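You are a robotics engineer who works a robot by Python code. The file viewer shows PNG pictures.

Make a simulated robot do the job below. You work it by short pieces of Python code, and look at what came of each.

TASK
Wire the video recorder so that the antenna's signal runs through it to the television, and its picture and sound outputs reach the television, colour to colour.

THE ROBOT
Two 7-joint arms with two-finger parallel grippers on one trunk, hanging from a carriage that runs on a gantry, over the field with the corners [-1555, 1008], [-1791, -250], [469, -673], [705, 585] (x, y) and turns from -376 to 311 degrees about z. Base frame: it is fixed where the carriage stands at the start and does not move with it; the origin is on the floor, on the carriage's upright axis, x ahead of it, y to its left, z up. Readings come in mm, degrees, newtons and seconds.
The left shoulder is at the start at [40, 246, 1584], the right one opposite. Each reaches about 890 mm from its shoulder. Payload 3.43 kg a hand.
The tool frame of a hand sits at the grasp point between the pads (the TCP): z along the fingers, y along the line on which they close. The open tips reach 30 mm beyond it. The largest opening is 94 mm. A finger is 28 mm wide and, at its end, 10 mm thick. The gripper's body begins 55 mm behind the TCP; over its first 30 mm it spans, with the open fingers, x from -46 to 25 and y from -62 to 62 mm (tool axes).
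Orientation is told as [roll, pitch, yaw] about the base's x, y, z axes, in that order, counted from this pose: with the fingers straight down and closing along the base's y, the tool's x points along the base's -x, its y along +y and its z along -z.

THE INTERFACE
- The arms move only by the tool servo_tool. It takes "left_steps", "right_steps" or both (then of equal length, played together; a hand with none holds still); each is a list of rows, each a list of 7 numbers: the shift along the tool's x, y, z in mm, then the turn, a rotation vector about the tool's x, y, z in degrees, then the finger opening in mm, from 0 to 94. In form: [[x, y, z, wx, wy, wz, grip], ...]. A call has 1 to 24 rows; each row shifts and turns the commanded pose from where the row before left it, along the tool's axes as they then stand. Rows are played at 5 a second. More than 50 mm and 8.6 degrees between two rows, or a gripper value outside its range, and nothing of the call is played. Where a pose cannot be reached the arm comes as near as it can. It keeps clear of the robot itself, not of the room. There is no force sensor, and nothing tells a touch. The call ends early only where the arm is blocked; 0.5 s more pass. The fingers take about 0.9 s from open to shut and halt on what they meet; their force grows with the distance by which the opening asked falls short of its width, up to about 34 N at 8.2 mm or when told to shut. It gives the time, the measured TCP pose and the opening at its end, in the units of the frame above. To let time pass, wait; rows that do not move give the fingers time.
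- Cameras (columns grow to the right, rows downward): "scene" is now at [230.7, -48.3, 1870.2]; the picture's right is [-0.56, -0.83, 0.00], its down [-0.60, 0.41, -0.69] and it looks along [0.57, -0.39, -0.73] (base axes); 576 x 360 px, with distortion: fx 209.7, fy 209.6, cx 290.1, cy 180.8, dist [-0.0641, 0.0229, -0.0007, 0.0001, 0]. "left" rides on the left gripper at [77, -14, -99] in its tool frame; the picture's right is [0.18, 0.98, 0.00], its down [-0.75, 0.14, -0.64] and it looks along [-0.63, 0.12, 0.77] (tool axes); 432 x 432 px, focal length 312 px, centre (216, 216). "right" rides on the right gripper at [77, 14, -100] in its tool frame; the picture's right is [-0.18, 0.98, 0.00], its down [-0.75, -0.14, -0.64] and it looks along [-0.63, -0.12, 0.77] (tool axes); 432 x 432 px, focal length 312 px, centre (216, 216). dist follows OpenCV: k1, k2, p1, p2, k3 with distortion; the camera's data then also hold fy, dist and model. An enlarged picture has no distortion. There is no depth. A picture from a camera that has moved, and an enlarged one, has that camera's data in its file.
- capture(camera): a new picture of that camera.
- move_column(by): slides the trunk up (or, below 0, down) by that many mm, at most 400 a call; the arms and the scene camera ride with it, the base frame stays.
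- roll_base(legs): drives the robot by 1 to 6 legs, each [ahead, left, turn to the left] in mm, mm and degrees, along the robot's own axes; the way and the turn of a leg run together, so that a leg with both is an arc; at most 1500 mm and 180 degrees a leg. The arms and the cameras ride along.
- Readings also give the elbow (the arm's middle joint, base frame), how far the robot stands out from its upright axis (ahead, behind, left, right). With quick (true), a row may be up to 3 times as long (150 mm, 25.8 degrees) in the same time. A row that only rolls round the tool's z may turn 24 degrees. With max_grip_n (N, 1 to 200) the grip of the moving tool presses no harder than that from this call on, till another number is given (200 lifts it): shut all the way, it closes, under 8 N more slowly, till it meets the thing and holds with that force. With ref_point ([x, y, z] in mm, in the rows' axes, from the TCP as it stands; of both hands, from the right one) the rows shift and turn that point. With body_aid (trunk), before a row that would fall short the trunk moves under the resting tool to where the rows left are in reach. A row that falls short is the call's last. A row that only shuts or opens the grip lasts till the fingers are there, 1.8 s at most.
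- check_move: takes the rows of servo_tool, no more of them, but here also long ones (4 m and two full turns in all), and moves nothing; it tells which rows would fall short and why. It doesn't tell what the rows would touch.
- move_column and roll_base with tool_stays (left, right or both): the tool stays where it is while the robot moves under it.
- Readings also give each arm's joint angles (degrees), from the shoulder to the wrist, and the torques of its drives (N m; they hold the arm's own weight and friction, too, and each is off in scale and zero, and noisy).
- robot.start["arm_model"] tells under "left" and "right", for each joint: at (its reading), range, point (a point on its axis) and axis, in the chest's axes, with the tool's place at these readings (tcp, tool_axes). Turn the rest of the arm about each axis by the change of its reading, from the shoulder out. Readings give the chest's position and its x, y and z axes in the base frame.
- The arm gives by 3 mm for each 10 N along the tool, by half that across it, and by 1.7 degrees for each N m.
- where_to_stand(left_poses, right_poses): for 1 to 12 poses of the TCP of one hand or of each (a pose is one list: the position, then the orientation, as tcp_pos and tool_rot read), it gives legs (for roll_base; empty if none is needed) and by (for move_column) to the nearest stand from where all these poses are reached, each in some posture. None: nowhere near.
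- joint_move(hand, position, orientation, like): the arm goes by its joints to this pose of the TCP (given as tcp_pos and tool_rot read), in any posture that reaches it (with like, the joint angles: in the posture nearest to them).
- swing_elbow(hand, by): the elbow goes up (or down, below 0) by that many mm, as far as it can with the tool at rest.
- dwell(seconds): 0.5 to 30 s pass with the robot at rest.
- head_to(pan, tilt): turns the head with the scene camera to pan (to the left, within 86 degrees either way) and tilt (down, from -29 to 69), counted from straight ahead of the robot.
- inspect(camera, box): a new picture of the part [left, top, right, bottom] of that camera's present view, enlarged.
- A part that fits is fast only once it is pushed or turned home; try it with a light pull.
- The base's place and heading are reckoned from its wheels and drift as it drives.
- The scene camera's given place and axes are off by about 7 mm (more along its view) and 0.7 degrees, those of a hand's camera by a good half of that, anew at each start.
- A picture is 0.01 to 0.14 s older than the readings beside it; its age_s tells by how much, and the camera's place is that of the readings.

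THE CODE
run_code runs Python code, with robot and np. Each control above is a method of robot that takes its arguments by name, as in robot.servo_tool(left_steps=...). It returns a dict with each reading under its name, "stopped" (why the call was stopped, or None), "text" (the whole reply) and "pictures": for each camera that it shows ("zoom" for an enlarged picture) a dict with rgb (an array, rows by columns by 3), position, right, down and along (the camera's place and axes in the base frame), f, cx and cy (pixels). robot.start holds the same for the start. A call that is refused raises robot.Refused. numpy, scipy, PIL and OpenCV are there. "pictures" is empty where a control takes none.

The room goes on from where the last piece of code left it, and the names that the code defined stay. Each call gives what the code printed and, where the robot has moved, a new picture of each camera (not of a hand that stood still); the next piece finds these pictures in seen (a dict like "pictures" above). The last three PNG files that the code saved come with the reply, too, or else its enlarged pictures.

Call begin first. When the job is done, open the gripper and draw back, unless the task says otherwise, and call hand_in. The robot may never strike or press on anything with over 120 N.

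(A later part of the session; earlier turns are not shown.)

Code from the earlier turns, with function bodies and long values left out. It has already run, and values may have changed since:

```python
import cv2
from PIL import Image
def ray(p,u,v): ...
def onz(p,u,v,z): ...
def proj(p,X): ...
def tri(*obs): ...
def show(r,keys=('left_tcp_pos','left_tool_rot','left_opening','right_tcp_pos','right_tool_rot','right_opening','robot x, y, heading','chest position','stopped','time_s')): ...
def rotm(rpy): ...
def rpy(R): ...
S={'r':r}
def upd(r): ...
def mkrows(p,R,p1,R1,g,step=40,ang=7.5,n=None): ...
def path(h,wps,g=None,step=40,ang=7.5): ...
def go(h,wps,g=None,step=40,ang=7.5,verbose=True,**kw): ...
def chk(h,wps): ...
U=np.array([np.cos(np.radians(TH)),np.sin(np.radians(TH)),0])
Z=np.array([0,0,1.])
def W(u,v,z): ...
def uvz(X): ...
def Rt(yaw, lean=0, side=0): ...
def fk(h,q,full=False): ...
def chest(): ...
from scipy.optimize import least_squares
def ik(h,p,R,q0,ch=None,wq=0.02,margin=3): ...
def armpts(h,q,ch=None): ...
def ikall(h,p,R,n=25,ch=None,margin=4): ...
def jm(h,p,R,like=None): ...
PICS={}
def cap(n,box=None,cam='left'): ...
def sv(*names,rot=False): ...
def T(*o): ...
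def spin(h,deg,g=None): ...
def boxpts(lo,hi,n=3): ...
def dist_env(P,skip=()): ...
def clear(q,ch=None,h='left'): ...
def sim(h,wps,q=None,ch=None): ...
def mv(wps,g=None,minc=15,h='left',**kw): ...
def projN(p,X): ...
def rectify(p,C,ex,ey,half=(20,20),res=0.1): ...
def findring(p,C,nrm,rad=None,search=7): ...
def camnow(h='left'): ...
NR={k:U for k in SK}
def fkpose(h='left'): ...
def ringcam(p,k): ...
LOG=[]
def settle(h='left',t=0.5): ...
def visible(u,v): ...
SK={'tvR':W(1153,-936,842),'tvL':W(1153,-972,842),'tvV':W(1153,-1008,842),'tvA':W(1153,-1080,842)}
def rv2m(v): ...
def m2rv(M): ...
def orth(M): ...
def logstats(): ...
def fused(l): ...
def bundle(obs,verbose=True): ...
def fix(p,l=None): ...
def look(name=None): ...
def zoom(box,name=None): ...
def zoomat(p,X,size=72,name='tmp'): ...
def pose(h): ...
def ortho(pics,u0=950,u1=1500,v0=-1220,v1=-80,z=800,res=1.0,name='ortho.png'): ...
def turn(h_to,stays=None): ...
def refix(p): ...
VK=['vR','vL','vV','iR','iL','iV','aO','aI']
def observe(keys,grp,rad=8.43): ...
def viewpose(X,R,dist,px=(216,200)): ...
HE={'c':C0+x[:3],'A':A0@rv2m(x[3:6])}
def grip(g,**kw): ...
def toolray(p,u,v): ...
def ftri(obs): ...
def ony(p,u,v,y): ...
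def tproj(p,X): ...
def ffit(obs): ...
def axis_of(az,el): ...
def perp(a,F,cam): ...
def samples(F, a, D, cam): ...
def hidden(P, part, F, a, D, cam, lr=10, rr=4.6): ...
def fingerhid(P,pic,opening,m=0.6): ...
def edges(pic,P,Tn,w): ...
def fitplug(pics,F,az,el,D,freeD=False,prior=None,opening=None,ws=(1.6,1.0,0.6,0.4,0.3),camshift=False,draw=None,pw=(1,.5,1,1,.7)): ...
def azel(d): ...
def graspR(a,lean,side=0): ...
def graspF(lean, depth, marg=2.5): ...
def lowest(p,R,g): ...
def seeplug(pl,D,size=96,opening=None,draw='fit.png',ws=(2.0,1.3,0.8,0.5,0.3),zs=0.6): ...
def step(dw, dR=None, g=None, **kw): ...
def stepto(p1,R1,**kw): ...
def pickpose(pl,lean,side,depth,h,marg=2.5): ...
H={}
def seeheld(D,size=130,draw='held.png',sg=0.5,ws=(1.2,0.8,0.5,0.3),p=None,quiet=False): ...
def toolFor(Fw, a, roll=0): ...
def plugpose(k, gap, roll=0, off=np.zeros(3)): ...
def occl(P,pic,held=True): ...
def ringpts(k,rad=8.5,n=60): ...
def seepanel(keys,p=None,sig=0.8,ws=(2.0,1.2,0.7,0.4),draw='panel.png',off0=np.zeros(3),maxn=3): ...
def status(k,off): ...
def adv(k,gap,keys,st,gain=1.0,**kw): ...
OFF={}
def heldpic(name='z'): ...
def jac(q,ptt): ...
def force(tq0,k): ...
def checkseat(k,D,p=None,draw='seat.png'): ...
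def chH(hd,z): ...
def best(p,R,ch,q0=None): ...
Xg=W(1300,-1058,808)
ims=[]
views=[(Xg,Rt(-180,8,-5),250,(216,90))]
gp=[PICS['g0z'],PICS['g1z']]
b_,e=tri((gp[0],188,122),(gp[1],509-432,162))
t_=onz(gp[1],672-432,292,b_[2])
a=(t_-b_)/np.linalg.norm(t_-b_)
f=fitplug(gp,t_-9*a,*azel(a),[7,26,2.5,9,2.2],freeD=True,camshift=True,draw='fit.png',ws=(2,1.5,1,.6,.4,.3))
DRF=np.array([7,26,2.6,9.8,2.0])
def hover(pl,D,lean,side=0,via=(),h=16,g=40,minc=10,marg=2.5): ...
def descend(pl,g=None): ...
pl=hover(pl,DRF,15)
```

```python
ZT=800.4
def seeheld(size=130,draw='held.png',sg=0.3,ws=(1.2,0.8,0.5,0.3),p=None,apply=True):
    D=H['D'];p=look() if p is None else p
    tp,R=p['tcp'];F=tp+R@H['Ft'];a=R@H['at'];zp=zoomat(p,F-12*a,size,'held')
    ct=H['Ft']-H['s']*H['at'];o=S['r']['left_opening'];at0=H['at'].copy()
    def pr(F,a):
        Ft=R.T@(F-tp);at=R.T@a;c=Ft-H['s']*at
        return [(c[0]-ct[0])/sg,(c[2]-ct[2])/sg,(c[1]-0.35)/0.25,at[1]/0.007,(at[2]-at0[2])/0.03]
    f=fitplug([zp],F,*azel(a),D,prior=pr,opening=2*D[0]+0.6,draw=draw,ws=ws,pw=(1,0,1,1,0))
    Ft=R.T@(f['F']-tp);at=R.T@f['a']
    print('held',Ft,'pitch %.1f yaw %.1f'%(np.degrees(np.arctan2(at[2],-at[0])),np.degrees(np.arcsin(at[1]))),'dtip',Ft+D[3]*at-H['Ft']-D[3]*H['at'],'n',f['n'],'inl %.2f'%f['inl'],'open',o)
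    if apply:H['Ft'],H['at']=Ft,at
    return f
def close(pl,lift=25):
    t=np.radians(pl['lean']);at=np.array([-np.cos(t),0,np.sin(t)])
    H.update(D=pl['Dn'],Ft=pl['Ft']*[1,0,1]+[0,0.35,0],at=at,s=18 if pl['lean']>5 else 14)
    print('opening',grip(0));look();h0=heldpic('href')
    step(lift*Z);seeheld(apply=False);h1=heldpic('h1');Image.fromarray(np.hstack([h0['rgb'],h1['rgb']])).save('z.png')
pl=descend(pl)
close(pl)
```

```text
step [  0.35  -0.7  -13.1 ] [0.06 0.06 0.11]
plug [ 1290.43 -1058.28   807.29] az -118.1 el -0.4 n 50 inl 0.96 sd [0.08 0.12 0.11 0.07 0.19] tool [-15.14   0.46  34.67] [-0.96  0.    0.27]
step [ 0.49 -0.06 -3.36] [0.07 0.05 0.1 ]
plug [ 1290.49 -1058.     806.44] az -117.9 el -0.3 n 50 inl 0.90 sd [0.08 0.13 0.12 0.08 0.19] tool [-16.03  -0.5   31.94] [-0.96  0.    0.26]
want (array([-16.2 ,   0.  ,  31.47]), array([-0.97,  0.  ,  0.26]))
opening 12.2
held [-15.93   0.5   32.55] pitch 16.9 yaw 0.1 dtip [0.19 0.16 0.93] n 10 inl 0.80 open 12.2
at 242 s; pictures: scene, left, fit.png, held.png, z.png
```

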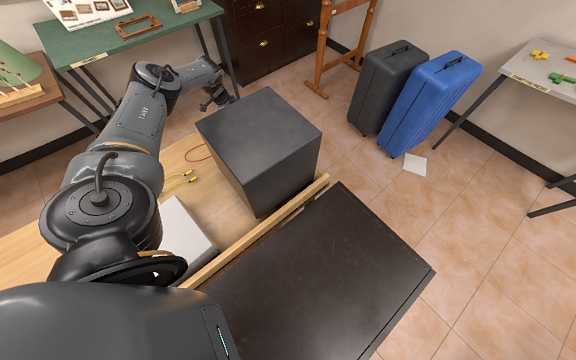

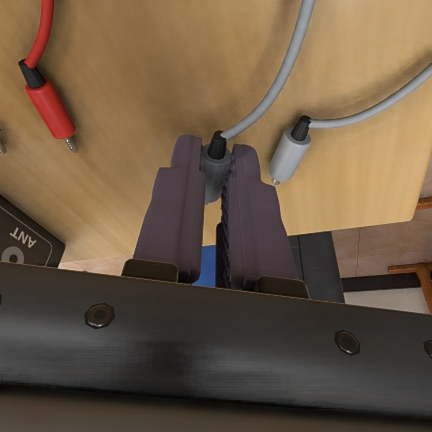

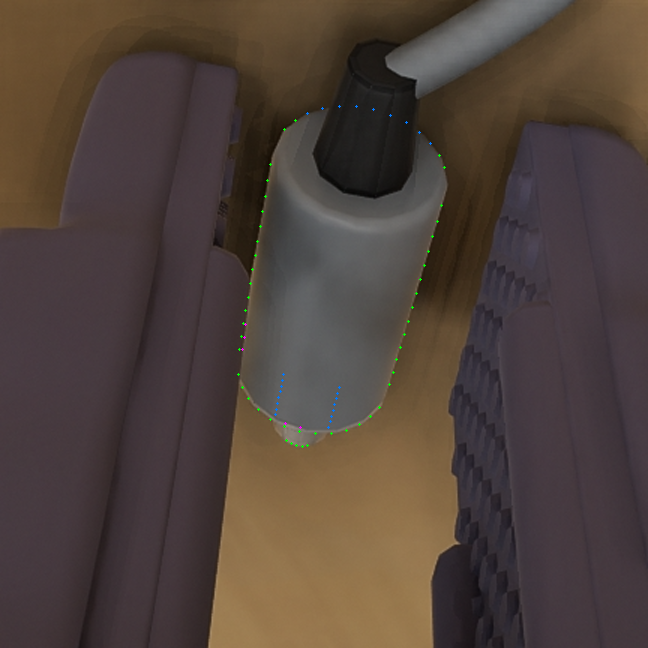

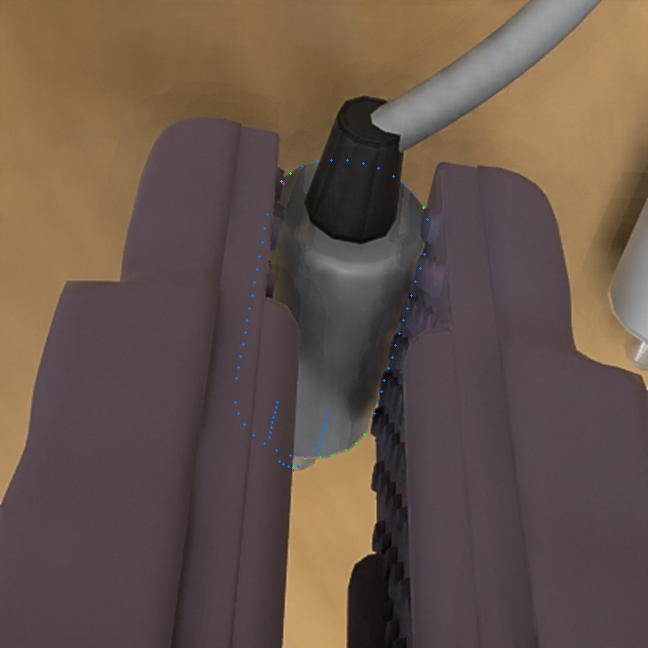

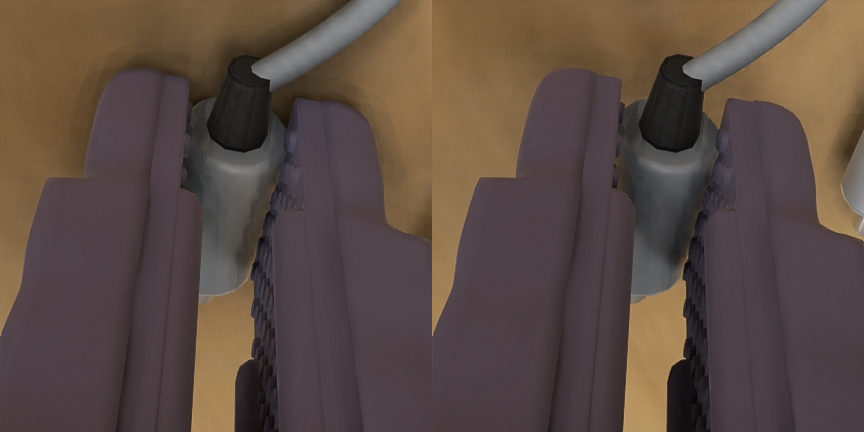

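```python
def toolpic(p):
    q={k:v for k,v in p.items() if k not in('_g',)};q.update(position=HE['c'].copy(),right=HE['A'][:,0],down=HE['A'][:,1],along=HE['A'][:,2],tcp=(np.zeros(3),np.eye(3)));return q
def maketemplate(pic,Ft,at,D):
    tpic=toolpic(pic);cam=HE['c'];e1,e2,dd=perp(at,Ft,cam);P,Tn,part=samples(Ft,at,D,cam)
    keep=((part==2)|(part==0)|(part==4))&~hidden(P,part,Ft,at,D,cam);P,Tn=list(P[keep]),list(Tn[keep])
    r1,r2=(4.0,2.65) if D[0]>6.5 else (3.7,2.55)
    rad=lambda ph:np.cos(ph)*e1+np.sin(ph)*e2;tan=lambda ph:-np.sin(ph)*e1+np.cos(ph)*e2
    for ph in np.radians(np.linspace(-70,70,15)): P.append(Ft-D[1]*at+r1*rad(ph));Tn.append(tan(ph))
    for ph in np.radians(np.linspace(130,230,9)): P.append(Ft-(D[1]+10)*at+r2*rad(ph));Tn.append(tan(ph))
    for sg in (1,-1):
        for k in np.linspace(0.15,0.85,6):
            P.append(Ft-(D[1]+10*k)*at+(r1+(r2-r1)*k)*rad(sg*np.radians(96)));Tn.append(at+(r1-r2)/10*rad(sg*np.radians(96)))
    P,Tn=np.array(P),np.array(Tn);sc=tpic['f']/np.linalg.norm(Ft-cam)
    e,n,ok=edges(tpic,P,Tn,0.5*sc);d=e-projN(tpic,P);zz=(P-cam)@HE['A'][:,2]
    P=P+(d[:,:1]*HE['A'][:,0]+d[:,1:]*HE['A'][:,1])*(zz/tpic['f'])[:,None]
    return dict(P=P[ok],T=Tn[ok],Ft=Ft.copy(),at=at.copy())
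def seeheld(size=130,draw='held.png',ws=(1.3,0.8,0.5,0.3),apply=True,p=None):
    tm=H['tm'];p=fix(camnow()) if p is None else p;tp,R=p['tcp'];zp=toolpic(zoomat(p,tp+R@(H['Ft']-14*H['at']),size,'held'))
    c=tm['Ft']-H['s']*tm['at'];o=S['r']['left_opening'];x=H.get('x',np.array([0,0.35-c[1],0,0,0])).copy();sc=zp['f']/np.linalg.norm(c-HE['c'])
    Rm=lambda x:rv2m(np.array([0,x[3],0])+x[4]*np.cross(tm['at'],[0,1,0]))
    tr=lambda x,P:c+x[:3]+(P-c)@Rm(x).T
    for wmm in ws:
        P=tr(x,tm['P']);e,n,ok=edges(zp,P,tm['T']@Rm(x).T,max(2,wmm*sc));ok&=~fingerhid(P,zp,o,m=0.35)
        def f(x):
            r_=(((projN(zp,tr(x,tm['P']))-e)*n).sum(1)/sc/0.05)[ok]
            return np.r_[np.sign(r_)*np.sqrt(2*np.log1p(r_**2/2))*0.6,x[0]/0.4,(c[1]+x[1]-0.35)/0.4,x[2]/0.4,x[3]/2.5,x[4]/1]
        s=least_squares(f,x);x=s.x
    im=cv2.resize(zp['rgb'],None,fx=1.5,fy=1.5,interpolation=cv2.INTER_CUBIC)
    for q,e_,k in zip(projN(zp,tr(x,tm['P'])),e,ok):
        cv2.circle(im,tuple(int(round(a*1.5+.25)) for a in q),1,(0,255,0) if k else (0,120,255),-1)
        if k and np.linalg.norm(e_-q)/sc>0.15: cv2.circle(im,tuple(int(round(a*1.5+.25)) for a in e_),1,(255,0,255),-1)
    if draw:Image.fromarray(im).save(draw)
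    Ft=tr(x,tm['Ft'][None])[0];at=Rm(x)@tm['at']
    print('  held shift',x,'tip',Ft+H['D'][3]*at,'n',ok.sum(),'inl %.2f'%(np.abs(s.fun[:-5])<1).mean(),'open',o)
    if apply:H.update(Ft=Ft,at=at,x=x)
def close(pl,lift=25):
    t=np.radians(pl['lean']);H.pop('x',None)
    H.update(D=pl['Dn'],Ft=pl['Ft'].copy(),at=pl['at'].copy(),s=18 if pl['lean']>5 else 14);H['tm']=maketemplate(PICS['last'],pl['Ft'],pl['at'],pl['Dn'])
    print('opening',grip(0));seeheld(p=look())
    step(lift*Z);seeheld(p=look())
H['tm']=maketemplate(PICS['last'],pl['Ft'],pl['at'],DRF);seeheld();print(pl['Ft']+9.8*pl['at'])
```

```text
held shift [0.21 0.9  0.02 0.56 0.07] tip [-25.2    0.48  34.81] n 41 inl 0.80 open 12.2
[-25.48  -0.45  34.53]
at 242 s; pictures: held.png
```

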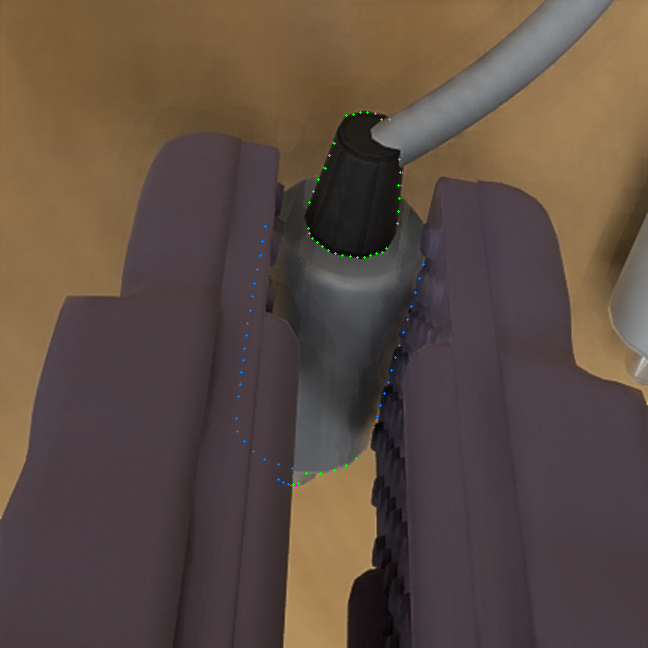

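```python
p,R=pose('left')
mv([(W(1300,-1010,1080),R)],step=20,minc=20)
print(S['r']['trunk travel left (down, up)'])
r=upd(robot.head_to(pan=68,tilt=40))
r=upd(robot.move_column(by=200));print(r['stopped'],uvz(pose('left')[0]))
```

```text
NOT MOVED (94.2, 'hand', 'tv') 0.3 [  5.53 104.56 -24.1   56.84 -71.85  33.78  41.5 ] left hand would fall short: row 1 (row 1: joint 5 at its end (1 is at the shoulder); short by 54.0 mm and 0.0 degrees; another posture of the arm reaches the last pose; with body_aid the robot looks for a place from which the rows are in reach)
[-436.0, 345.0]
None [ 1300.92 -1036.22  1056.38]
at 246 s; pictures: scene, right, left
```

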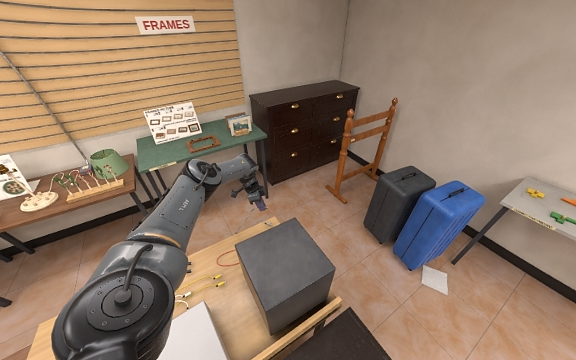

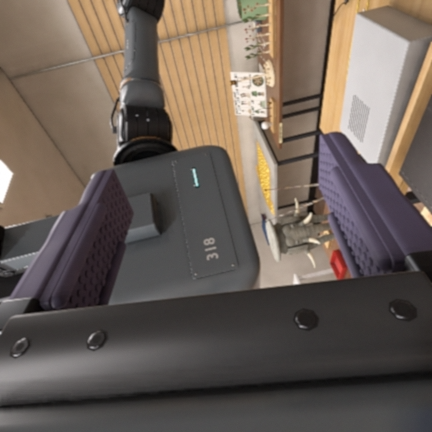

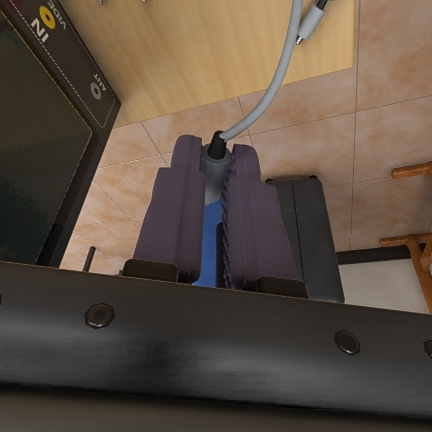

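```python
r=upd(robot.move_column(by=130));print(r['stopped'],uvz(pose('left')[0]))
for az,le in [(-118,45),(-95,45),(-95,60),(-70,60)]:
    wps=[(W(1310,-1000,1500),graspR(axis_of(az,0),le))];print(az,le,sim('left',wps));chk('left',wps)
```

```text
None [ 1302.19 -1036.49  1187.37]
-118 45 ((271.2, 'hand', 'tv'), np.float64(0.1), array([ 58.2 , 102.46, -49.8 ,  47.32, -83.  ,  40.66,  25.94]))
every row is in reach
-95 45 ((267.6, 'hand', 'tv'), np.float64(0.0), array([ 87.48, 115.26, -73.34,  77.34, -64.63,  20.72,  64.36]))
every row is in reach
-95 60 ((265.3, 'hand', 'tv'), np.float64(0.0), array([ 93.28, 123.17, -85.1 ,  84.59, -43.2 ,  27.07,  69.41]))
every row is in reach
-70 60 ((261.0, 'hand', 'tv'), np.float64(0.0), array([ 92.85, 128.23, -86.41, 101.39, -36.06,  -3.04,  91.1 ]))
every row is in reach
at 250 s; pictures: scene, right, left
```

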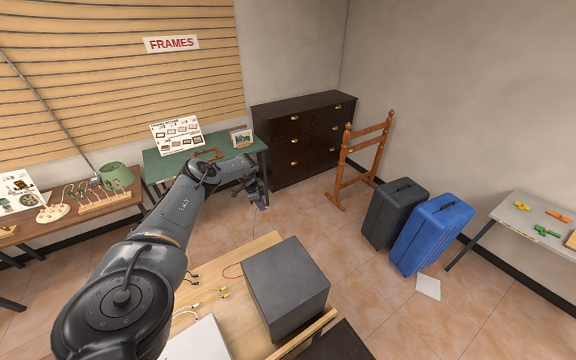

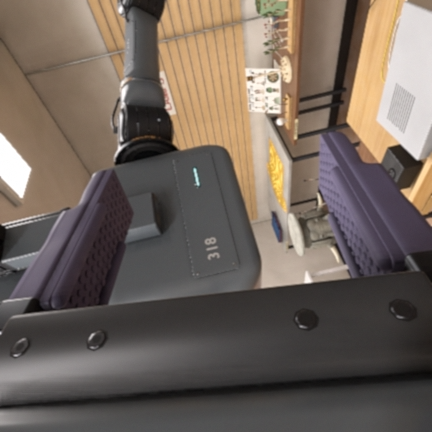

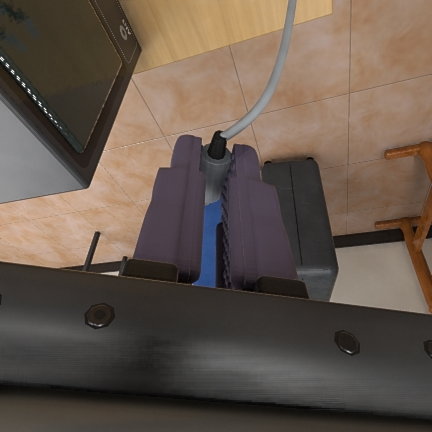

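```python
mv([(W(1310,-1000,1500),graspR(axis_of(-95,0),45))],step=18,ang=4)
upd(robot.dwell(seconds=1.5))
def szoom(X,size=100,name='s'):
    sc=robot.capture(camera='scene')['pictures']['scene'];u,v=proj(sc,X);w=size*1.6
    l=int(np.clip(u-w/2,0,576-w));t=int(np.clip(v-size/2,0,360-size))
    z=robot.inspect(camera='scene',box=[l,t,int(l+w),int(t+size)])['pictures']['zoom'];PICS[name]=z;sv(name);return z
z=szoom(W(1310,-1000,1050),170)
```

```text
at [1310.62 -999.55 1500.04] err [0.62 0.45 0.04] 0.4 clr (267.6, 'hand', 'tv') (471.7, 'hand', 'tv') J [ 91 114 -75  76 -67  19  63] open 12.2
at 259 s; pictures: scene, left, s.png
```

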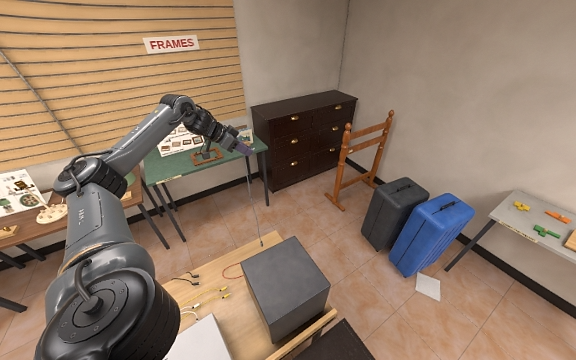

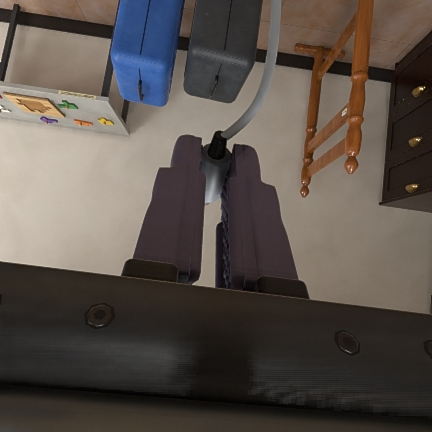

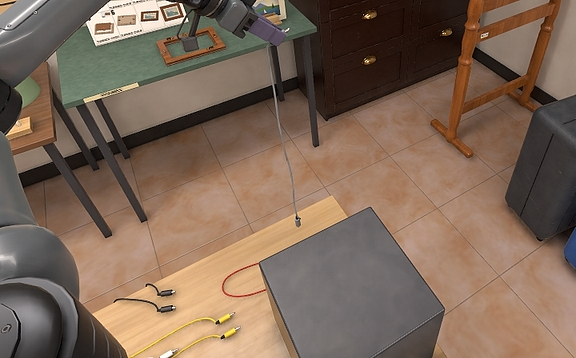

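```python
o,d=ray(z,297,227)
for zz in (810,850,900,950):print(uvz(o+d*(zz-o[2])/d[2]))
mv([(W(1260,-900,1550),graspR(axis_of(-95,0),45))],step=12,ang=4)
print(armpts('right',S['r']['right_joint angles']))
```

```text
[1323.39 -990.48  810.  ]
[1297.97 -982.68  850.  ]
[1266.19 -972.93  900.  ]
[1234.41 -963.18  950.  ]
at [1259.96 -900.96 1548.9 ] err [-0.04 -0.96 -1.1 ] 0.3 clr (453.2, 'upper', 'rod') (460.6, 'upper', 'rod') J [ 87 133 -66  98 -69  25  71] open 12.2
[[ 324.52 -567.35 1612.8 ]
 [  -1.37 -659.09 1579.4 ]
 [  96.21 -926.48 1584.2 ]
 [ 125.91 -974.47 1530.03]
 [ 309.68 -935.21 1501.96]]
at 265 s; pictures: scene, left
```

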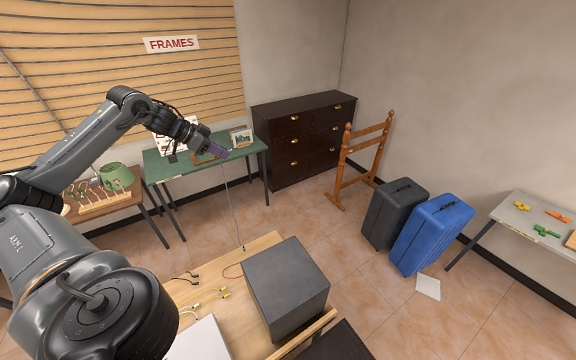

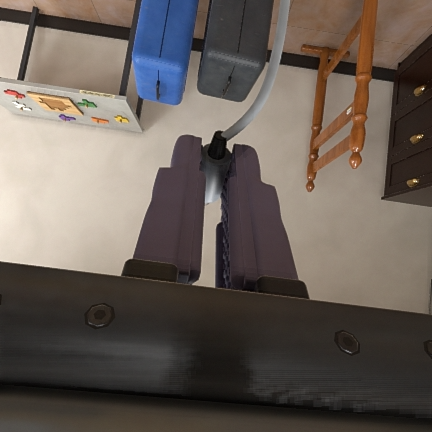

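```python
turn(-75,'left')
mv([(W(1270,-560,1550),graspR(axis_of(-95,0),45))],step=15,ang=4)
turn(-40,'left')
r=upd(robot.head_to(pan=45,tilt=55))
```

```text
None [456.5, -664.3, -85.9] [1256.2  -905.53 1549.26] [80.1, 92.3, -57.3, 91.1, -69.4, 15.5, 75.6] []
at [1270.5  -561.15 1550.19] err [ 0.5  -1.15  0.19] 0.4 clr (389.5, 'upper', 'rod') (404.2, 'upper', 'rod') J [ 76 138 -67  97 -70  48  48] open 12.2
None [462.4, -665.1, -61.4] [1269.7  -564.33 1550.49] [61.7, 96.2, -40.5, 91.4, -76.7, 35.1, 53.1] []
at 283 s; pictures: scene, right, left
```

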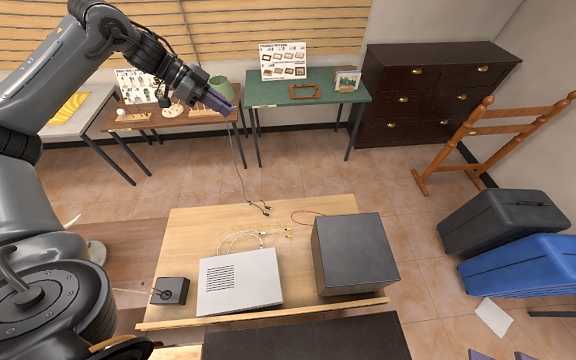

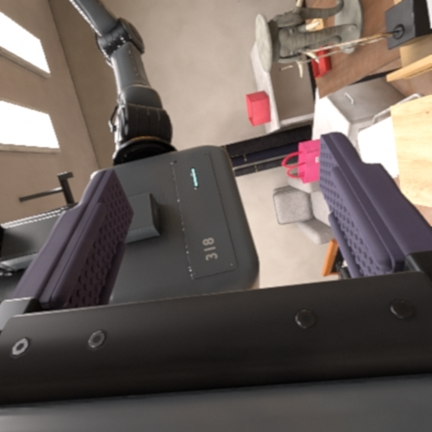

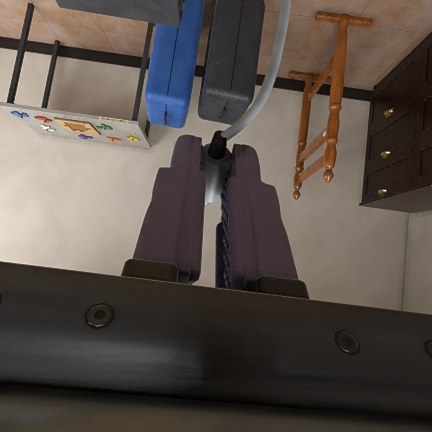

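```python
tg={'aI':plugpose('aI',0),'ant':plugpose('ant',0),'pick':pickpose(dict(F=W(1150,-150,807),a=-U),15,0,6,0)}
for n,(p_,R_) in tg.items():
    print(n,uvz(p_-190*R_[:,2]))
    for hd,zc in [(-50,1450),(-35,1450),(-35,1520),(-20,1450)]:
        b=best(p_,R_,chH(hd,zc));print('  ',hd,zc,b)
```

```text
aI [1159.59 -330.05 1046.33]
   -50 1450 [((29.7, 'hand', 'vcr'), [33, 81, -97, 82, -35, 13, -36]), ((29.7, 'hand', 'vcr'), [10, 81, -70, 81, -40, 10, -39]), ((29.7, 'hand', 'vcr'), [43, 81, -110, 83, -32, 13, -34])]
   -35 1450 [((29.7, 'hand', 'vcr'), [55, 65, -107, 73, -50, 10, -41]), ((29.7, 'hand', 'vcr'), [40, 65, -83, 71, -58, 4, -48]), ((29.7, 'hand', 'vcr'), [54, 65, -106, 73, -50, 10, -41])]
   -35 1520 [((29.7, 'hand', 'vcr'), [51, 53, -116, 58, -39, 18, -39]), ((29.7, 'hand', 'vcr'), [44, 54, -101, 55, -47, 14, -47]), ((29.7, 'hand', 'vcr'), [47, 53, -108, 56, -43, 16, -43])]
   -20 1450 [((29.7, 'hand', 'vcr'), [67, 41, -121, 60, -52, 18, -42]), ((29.7, 'hand', 'vcr'), [61, 42, -106, 57, -60, 11, -50]), ((29.7, 'hand', 'vcr'), [63, 42, -111, 58, -58, 13, -47])]
ant [1071.31 -179.31 1039.3 ]
   -50 1450 [((53.1, 'hand', 'ant'), [15, 86, -107, 83, -9, 14, -46]), ((53.1, 'hand', 'ant'), [-13, 86, -77, 83, -12, 14, -48]), ((53.1, 'hand', 'ant'), [29, 86, -123, 84, -8, 14, -44])]
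   -35 1450 [((53.1, 'hand', 'ant'), [35, 80, -101, 81, -38, 9, -59]), ((53.1, 'hand', 'ant'), [12, 80, -73, 80, -43, 6, -64]), ((53.1, 'hand', 'ant'), [45, 80, -113, 81, -35, 10, -57])]
   -35 1520 [((53.1, 'hand', 'ant'), [36, 67, -113, 65, -27, 15, -55]), ((53.1, 'hand', 'ant'), [23, 68, -91, 64, -36, 11, -63]), ((53.1, 'hand', 'ant'), [36, 67, -113, 65, -28, 15, -55])]
   -20 1450 [((53.1, 'hand', 'ant'), [57, 63, -113, 72, -50, 7, -64]), ((48.6, 'fore', 'rod'), [42, 64, -88, 70, -59, 1, -71]), ((53.1, 'hand', 'ant'), [57, 63, -113, 72, -50, 7, -64])]
pick [1222.96 -150.   1017.13]
   -50 1450 [((82.0, 'hand', 'table'), [22, 69, -115, 39, -9, 44, -37]), ((82.0, 'hand', 'table'), [19, 69, -108, 39, -15, 43, -43]), ((82.0, 'hand', 'table'), [16, 69, -100, 37, -21, 43, -48])]
   -35 1450 [((74.3, 'upper', 'rod'), [49, 54, -137, 32, -21, 47, -43]), ((71.6, 'upper', 'rod'), [48, 54, -134, 30, -24, 47, -46]), ((62.3, 'upper', 'rod'), [44, 53, -126, 25, -32, 47, -54])]
   -35 1520 []
   -20 1450 []
at 283 s; pictures: none, as the robot has not moved
```

```python
mv([(W(1240,-400,1540),graspR(axis_of(-110,0),40))],step=15,ang=4)
r=turn(-35,'left');print([l for l in r['text'].split('\n') if not l.startswith(('left_','right_'))])
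wps=[(W(1150,-200,1510),graspR(axis_of(-120,0),30))]
mv(wps,step=15,ang=4)
upd(robot.dwell(seconds=1.5))
z=szoom(W(1150,-200,1000),170)
```

```text
at [1239.1  -399.71 1539.47] err [-0.9   0.29 -0.53] 0.4 clr (372.2, 'upper', 'rod') (396.7, 'upper', 'rod') J [ 30 122 -43  86 -68  67  21] open 12.2
None [460.1, -668.3, -45.4] [1238.65 -395.62 1539.48] [-13.2, 120.3, -0.2, 81.9, -54.6, 68.8, 33.2] []
['time_s: 292.2', 'trunk travel left (down, up): [-768.0, 13.0]', 'robot x, y, heading: [460.1, -668.3, -45.4]', 'stands out: [544.0, 94.0, 699.0, 625.0]', 'chest position: [459.2, -666.3, 1615.4]', 'chest axes: [[0.7057, -0.7085, 0.0], [0.7085, 0.7057, 0.0], [0.0001, 0.0, 1.0]]', 'head pan, tilt: [45.0, 55.0]']
at [1150.06 -200.47 1511.06] err [ 0.06 -0.47  1.06] 0.3 clr (389.4, 'upper', 'rod') (389.4, 'upper', 'rod') J [  2 133 -42  87 -56  74  -4] open 12.2
at 298 s; pictures: scene, right, left, s.png
```

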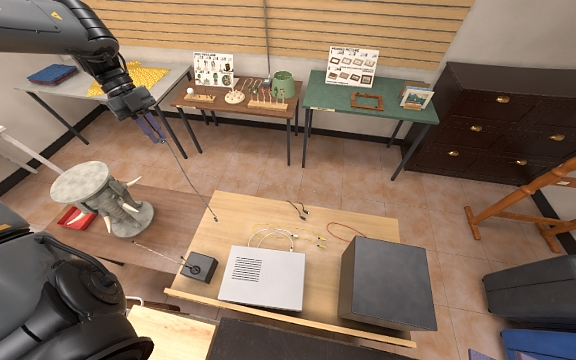

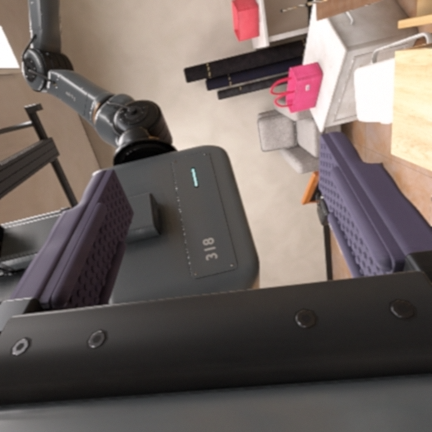

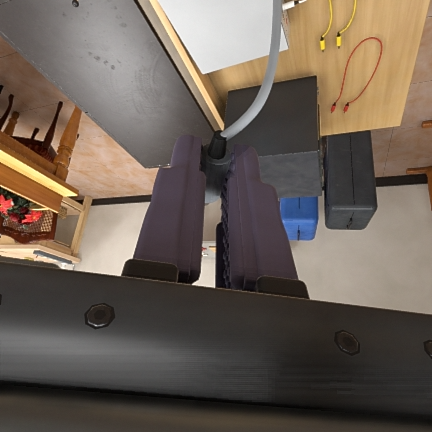

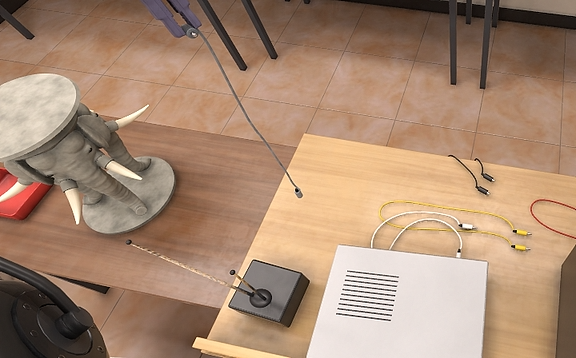

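```python
mv([(W(1100,-190,1500),graspR(axis_of(-135,0),25)),(W(1100,-190,1465),None),(W(1170,-190,1420),graspR(axis_of(-145,0),20)),(W(1240,-200,1330),graspR(axis_of(-150,0),10))],step=12,ang=4)
z=szoom(W(1150,-200,950),150)
```

```text
at [1239.63 -201.39 1329.07] err [-0.37 -1.39 -0.93] 0.7 clr (346.0, 'hand', 'rod') (348.0, 'hand', 'rod') J [-32 122 -22  79 -39  46 -16] open 12.2
at 308 s; pictures: scene, left, s.png
```

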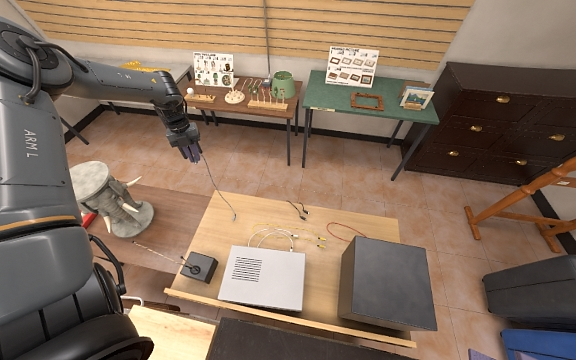

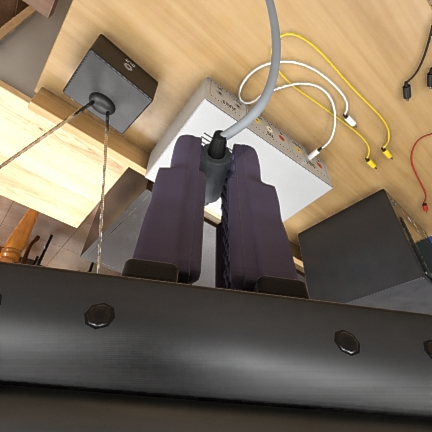

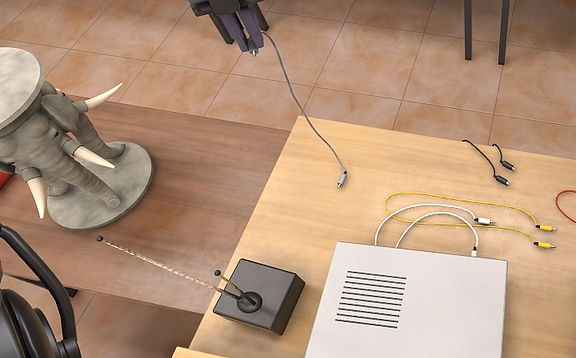

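```python
r=upd(robot.move_column(by=-165));print(r['stopped'],uvz(pose('left')[0]))
p1,R1=plugpose('aI',45)
mv([(W(1260,-300,1050),graspR(axis_of(-165,0),12)),(W(1230,-345,930),R1)],step=15,ang=4)
z=szoom(W(1200,-280,850),120)
```

```text
None [1239.57 -201.88 1164.54]
NOT MOVED (167.0, 'hand', 'vcr') 80.4 [-65.   125.08  -1.56  88.86 -14.78  19.87 -17.2 ] left hand would fall short: row 2 (row 2: joint 1 at its end (1 is at the shoulder); short by 130.0 mm and 12.0 degrees; another posture of the arm reaches the last pose; with body_aid the robot looks for a place from which the rows are in reach)
at 311 s; pictures: scene, right, left, s.png
```

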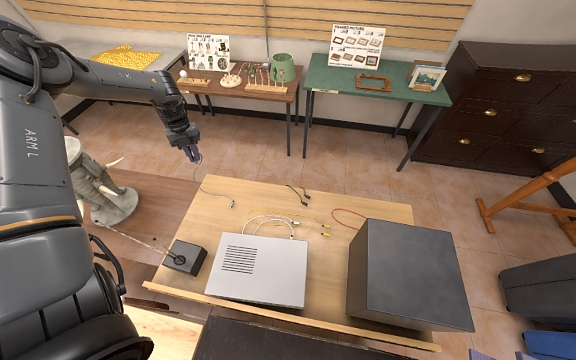

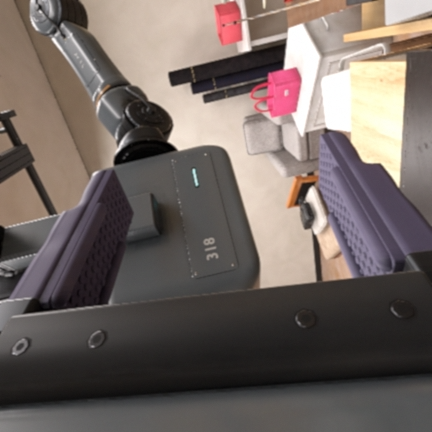

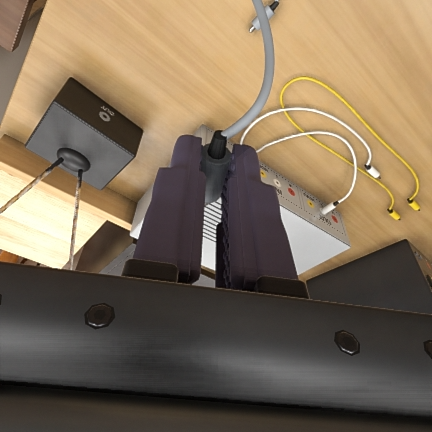

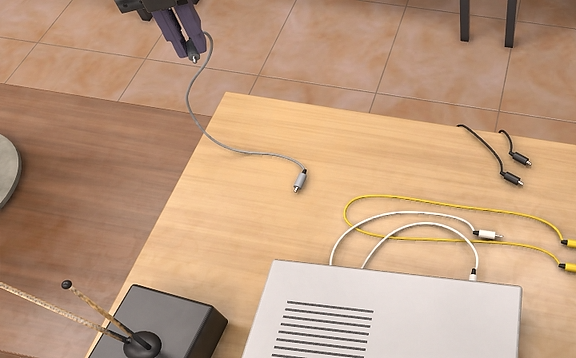

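```python
def manifold(p,R,q,j=0,vals=range(-60,121,15),ch=None):
    cp,cR=chest() if ch is None else ch;pl_=cR.T@(p-cp);Rl=cR.T@R;out={}
    for seq in ([v for v in vals if v>=q[j]],[v for v in vals if v<q[j]][::-1]):
        qq=np.array(q,float)
        for v in seq:
            def f(x):
                a,B=fk('left',x);return np.r_[a-pl_,3*m2rv(Rl.T@B),x[j]-v]
            s=least_squares(f,qq);qq=s.x
            if s.cost<0.1: out[v]=qq.copy()
    for v in sorted(out): print(np.round(out[v]).astype(int),'elbow',np.round(armpts('left',out[v],ch)[1]))
    return out
print(S['r']['left_joint angles'])
m=manifold(*pose('left'),S['r']['left_joint angles'])
```

```text
[-31.6, 122.5, -22.4, 78.9, -37.9, 46.4, -15.9]
[-60 145 -57  76  52  42  41] elbow [1062. -346. 1566.]
[-45 138 -44  81  16  50  18] elbow [1034. -296. 1603.]
[-30 116 -13  75 -55  41 -27] elbow [1000. -192. 1556.]
[  45   79  -34   56 -103   -6  -51] elbow [ 995. -164. 1410.]
[ 60  82 -57  58 -98   2 -50] elbow [ 994. -160. 1428.]
[ 75  83 -76  60 -95   6 -49] elbow [ 993. -158. 1439.]
[ 90  83 -95  61 -93  10 -48] elbow [ 993. -158. 1448.]
[ 105   83 -113   62  -91   13  -47] elbow [ 993. -158. 1457.]
[ 120   82 -132   64  -87   17  -46] elbow [ 993. -159. 1468.]
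at 311 s; pictures: none, as the robot has not moved
```

```python
def jsim(q1,n=11):
    q0=np.array(S['r']['left_joint angles']);cp,cR=chest()
    for t in np.linspace(0,1,n):
        q=q0+(q1-q0)*t;p,R=fk('left',q);print(np.round(uvz(cp+cR@p)),uvz(cR@R[:,2]),clear(q))
pj,Rj=W(1240,-250,1080),graspR(axis_of(-160,0),5)
for q_ in ([30,90,-70,70,-60,20,-35],[60,80,-90,70,-75,10,-40]):
    q,e=ik('left',pj,Rj,q_);print(q,e)
    jsim(q,7)
```

```text
[ 53.82  80.15 -65.59  70.11 -81.     1.8  -47.01] 0.016389859332537775
[1239. -203. 1165.] [-0.15 -0.1  -0.98] (237.8, 'upper', 'rod')
[1237. -149. 1167.] [-0.04 -0.09 -1.  ] (233.0, 'upper', 'rod')
[1225. -122. 1147.] [-0.   -0.09 -1.  ] (223.8, 'upper', 'rod')
[1214. -123. 1116.] [-0.01 -0.09 -1.  ] (207.8, 'upper', 'rod')
[1212. -150. 1088.] [-0.04 -0.09 -1.  ] (187.4, 'upper', 'rod')
[1221. -196. 1073.] [-0.07 -0.08 -0.99] (167.6, 'upper', 'rod')
[1240. -250. 1080.] [-0.08 -0.03 -1.  ] (154.8, 'upper', 'rod')
[ 68.82  80.94 -84.53  71.28 -77.84   5.34 -45.29] 0.0014754690167918904
[1239. -203. 1165.] [-0.15 -0.1  -0.98] (237.8, 'upper', 'rod')
[1231. -139. 1169.] [-0.04 -0.09 -0.99] (233.8, 'upper', 'rod')
[1213. -108. 1145.] [-0.01 -0.1  -0.99] (224.8, 'upper', 'rod')
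[1199. -113. 1108.] [-0.02 -0.12 -0.99] (208.1, 'upper', 'rod')
[1199. -147. 1076.] [-0.05 -0.12 -0.99] (187.4, 'upper', 'rod')
[1213. -197. 1064.] [-0.08 -0.1  -0.99] (169.6, 'upper', 'rod')
[1240. -250. 1080.] [-0.08 -0.03 -1.  ] (163.8, 'upper', 'rod')
at 311 s; pictures: none, as the robot has not moved
```

```python
r=jm('left',pj,Rj,q)
p1,R1=plugpose('aI',45)
mv([(W(1240,-335,960),R1),(p1+20*U+20*Z,R1)],step=15,ang=4)
z=szoom(W(1200,-250,850),120);seeheld(p=look())
```

```text
left jm None [1239.84 -249.84 1079.17] err [-0.13  0.19 -0.83] 0.1 J [65.9, 81.0, -80.8, 71.6, -78.5, 4.6, -45.2] t 314.7
at [1173.18 -331.69  883.67] err [ 0.5  -1.43  0.12] 0.2 clr (77.2, 'hand', 'vcr') (77.2, 'hand', 'vcr') J [ 51  58 -89  55 -64  11 -56] open 12.2
  held shift [ 0.37  0.92 -0.14 -0.38  0.15] tip [-25.15   0.54  34.21] n 42 inl 0.83 open 12.2
at 319 s; pictures: scene, left, s.png, held.png
```

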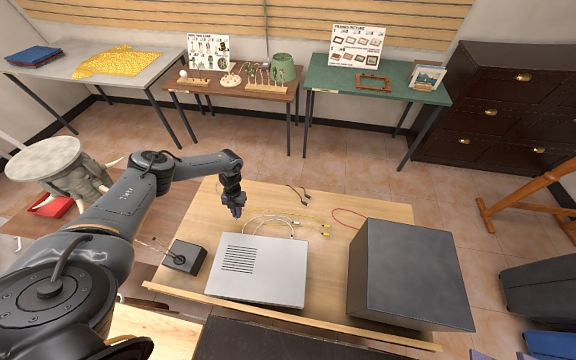

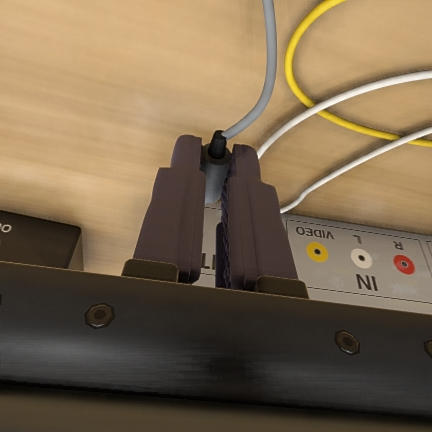

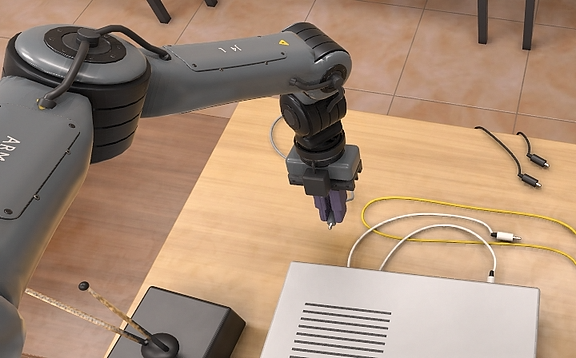

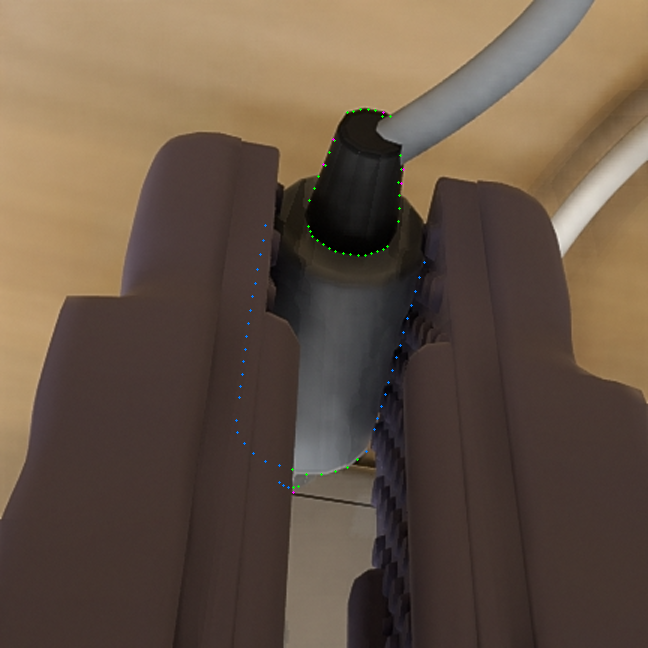

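```python
def coarse(keys,p=None):
    p=look() if p is None else p;offs=[]
    for k in keys:
        P,_=ringpts(k)
        if occl(P,p).mean()>0.1:continue
        zp=zoomat(p,SK[k],90);f=findring(zp,SK[k],NR[k],8.5,search=9)
        if f['ok']>0.8 and f['rms']<0.1:
            X=zp['position']+(f['X']-zp['position'])*8.5/f['r'];offs.append(X-SK[k]);print(k,uvz(X-SK[k]),uvz(f['X']-SK[k]),'r %.2f'%f['r'])
    return np.mean(offs,0)
def shiftgroup(keys,off):
    for k in keys: SK[k]=SK[k]+off
o=coarse(['iV','iL','iR'])
o=seepanel(['iV','iL','iR'],off0=o,sig=2)
```

```text
iV [1.15 0.2  0.08] [ 0.04 -0.51 -0.63] r 8.55
iL [0.91 0.21 0.05] [ 0.04 -0.53 -0.51] r 8.54
iR [1.13 0.76 0.26] [ 0.03 -0.41 -0.47] r 8.55
panel [('iV', 60), ('iL', 60), ('iR', 60)] off [-0.14 -0.87 -0.54] inl 0.94 sd [0.11 0.07 0.07]
at 320 s; pictures: scene, panel.png
```

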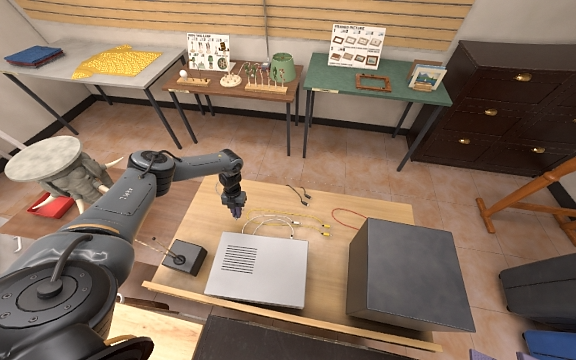

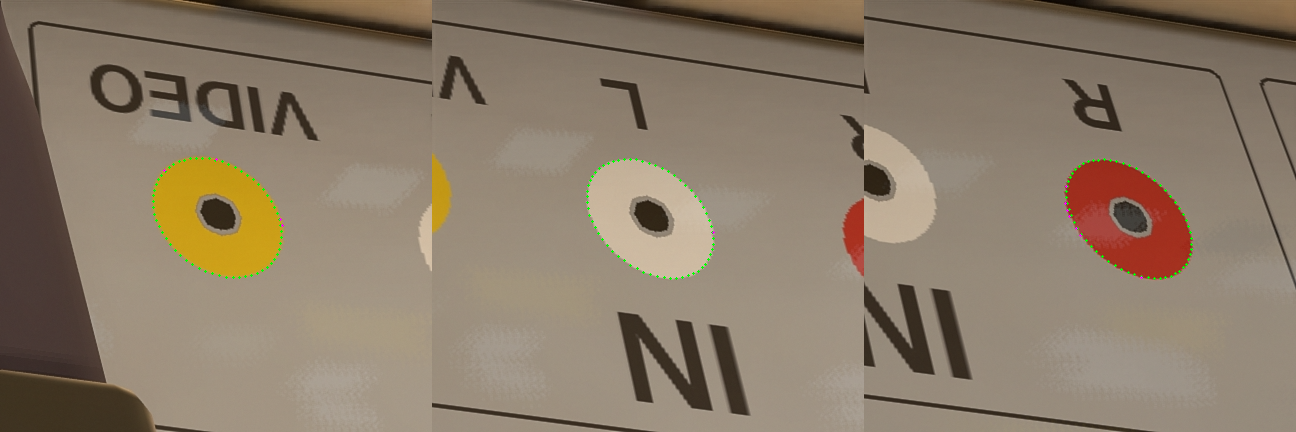

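```python
for k in VK: SK[k][2]=836.7
def approach(k,keys,roll=0,gap0=12,minc=3):
    off=OFF.get(k,np.zeros(3))
    if not mv([plugpose(k,gap0,roll,off)],step=12,minc=minc): return None
    off=seepanel(keys,off0=off,sig=1.2);st=status(k,off)
    stepto(*plugpose(k,5,roll,off));off=seepanel(keys,off0=OFF.get(k,np.zeros(3)));st=status(k,off)
    st=adv(k,2.2,keys,st)
    if np.abs(st[1:]).max()>0.7: st=adv(k,1.2,keys,st,gain=0.8)
    S['tq0']=np.array(S['r']['left_joint torques']);S['st']=st;S['cmd']=st[0];seeheld()
    return st
keys=['aI','aO','iV','iL']
st=approach('aI',keys)
```

```text
at [1118.12 -333.04  864.2 ] err [-1.02 -0.25  0.91] 0.3 clr (31.8, 'hand', 'vcr') (32.4, 'hand', 'vcr') J [ 45  64 -89  70 -57   6 -48] open 12.2
panel [('aI', 12), ('aO', 16), ('iV', 60)] off [-0.26 -1.08 -0.68] inl 0.93 sd [0.13 0.08 0.09]
  tip gap/side/up [11.65  1.53  1.78] axis side/up deg -0.1 0.2
step [-6.59 -2.17 -1.66] [ 0.12 -0.22 -0.11]
panel [('aI', 11), ('aO', 20), ('iV', 60)] off [ 0.05 -1.33  0.05] inl 0.91 sd [0.11 0.07 0.08]
  tip gap/side/up [ 5.54 -0.05 -0.54] axis side/up deg -0.1 0.2
panel [('aI', 9), ('aO', 23), ('iV', 60)] off [-0.14 -1.47 -0.34] inl 0.93 sd [0.12 0.07 0.09]
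  tip gap/side/up [ 2.31 -0.38 -0.74] axis side/up deg -0.1 0.2
  tq [11.55, 11.12, 6.52, 0.55, -0.36, 0.27, -0.01] open 12.2
panel [('aI', 8), ('aO', 24), ('iV', 60)] off [ 0.14 -1.24  0.33] inl 0.91 sd [0.13 0.08 0.1 ]
  tip gap/side/up [ 1.29 -0.52  0.1 ] axis side/up deg -0.1 0.2
  tq [11.84, 11.77, 6.84, -0.18, -0.32, 0.37, 0.0] open 12.2
  held shift [ 0.25  0.93  0.04 -0.55  0.15] tip [-25.3    0.54  34.31] n 42 inl 0.86 open 12.2
at 325 s; pictures: scene, left, panel.png, held.png
```

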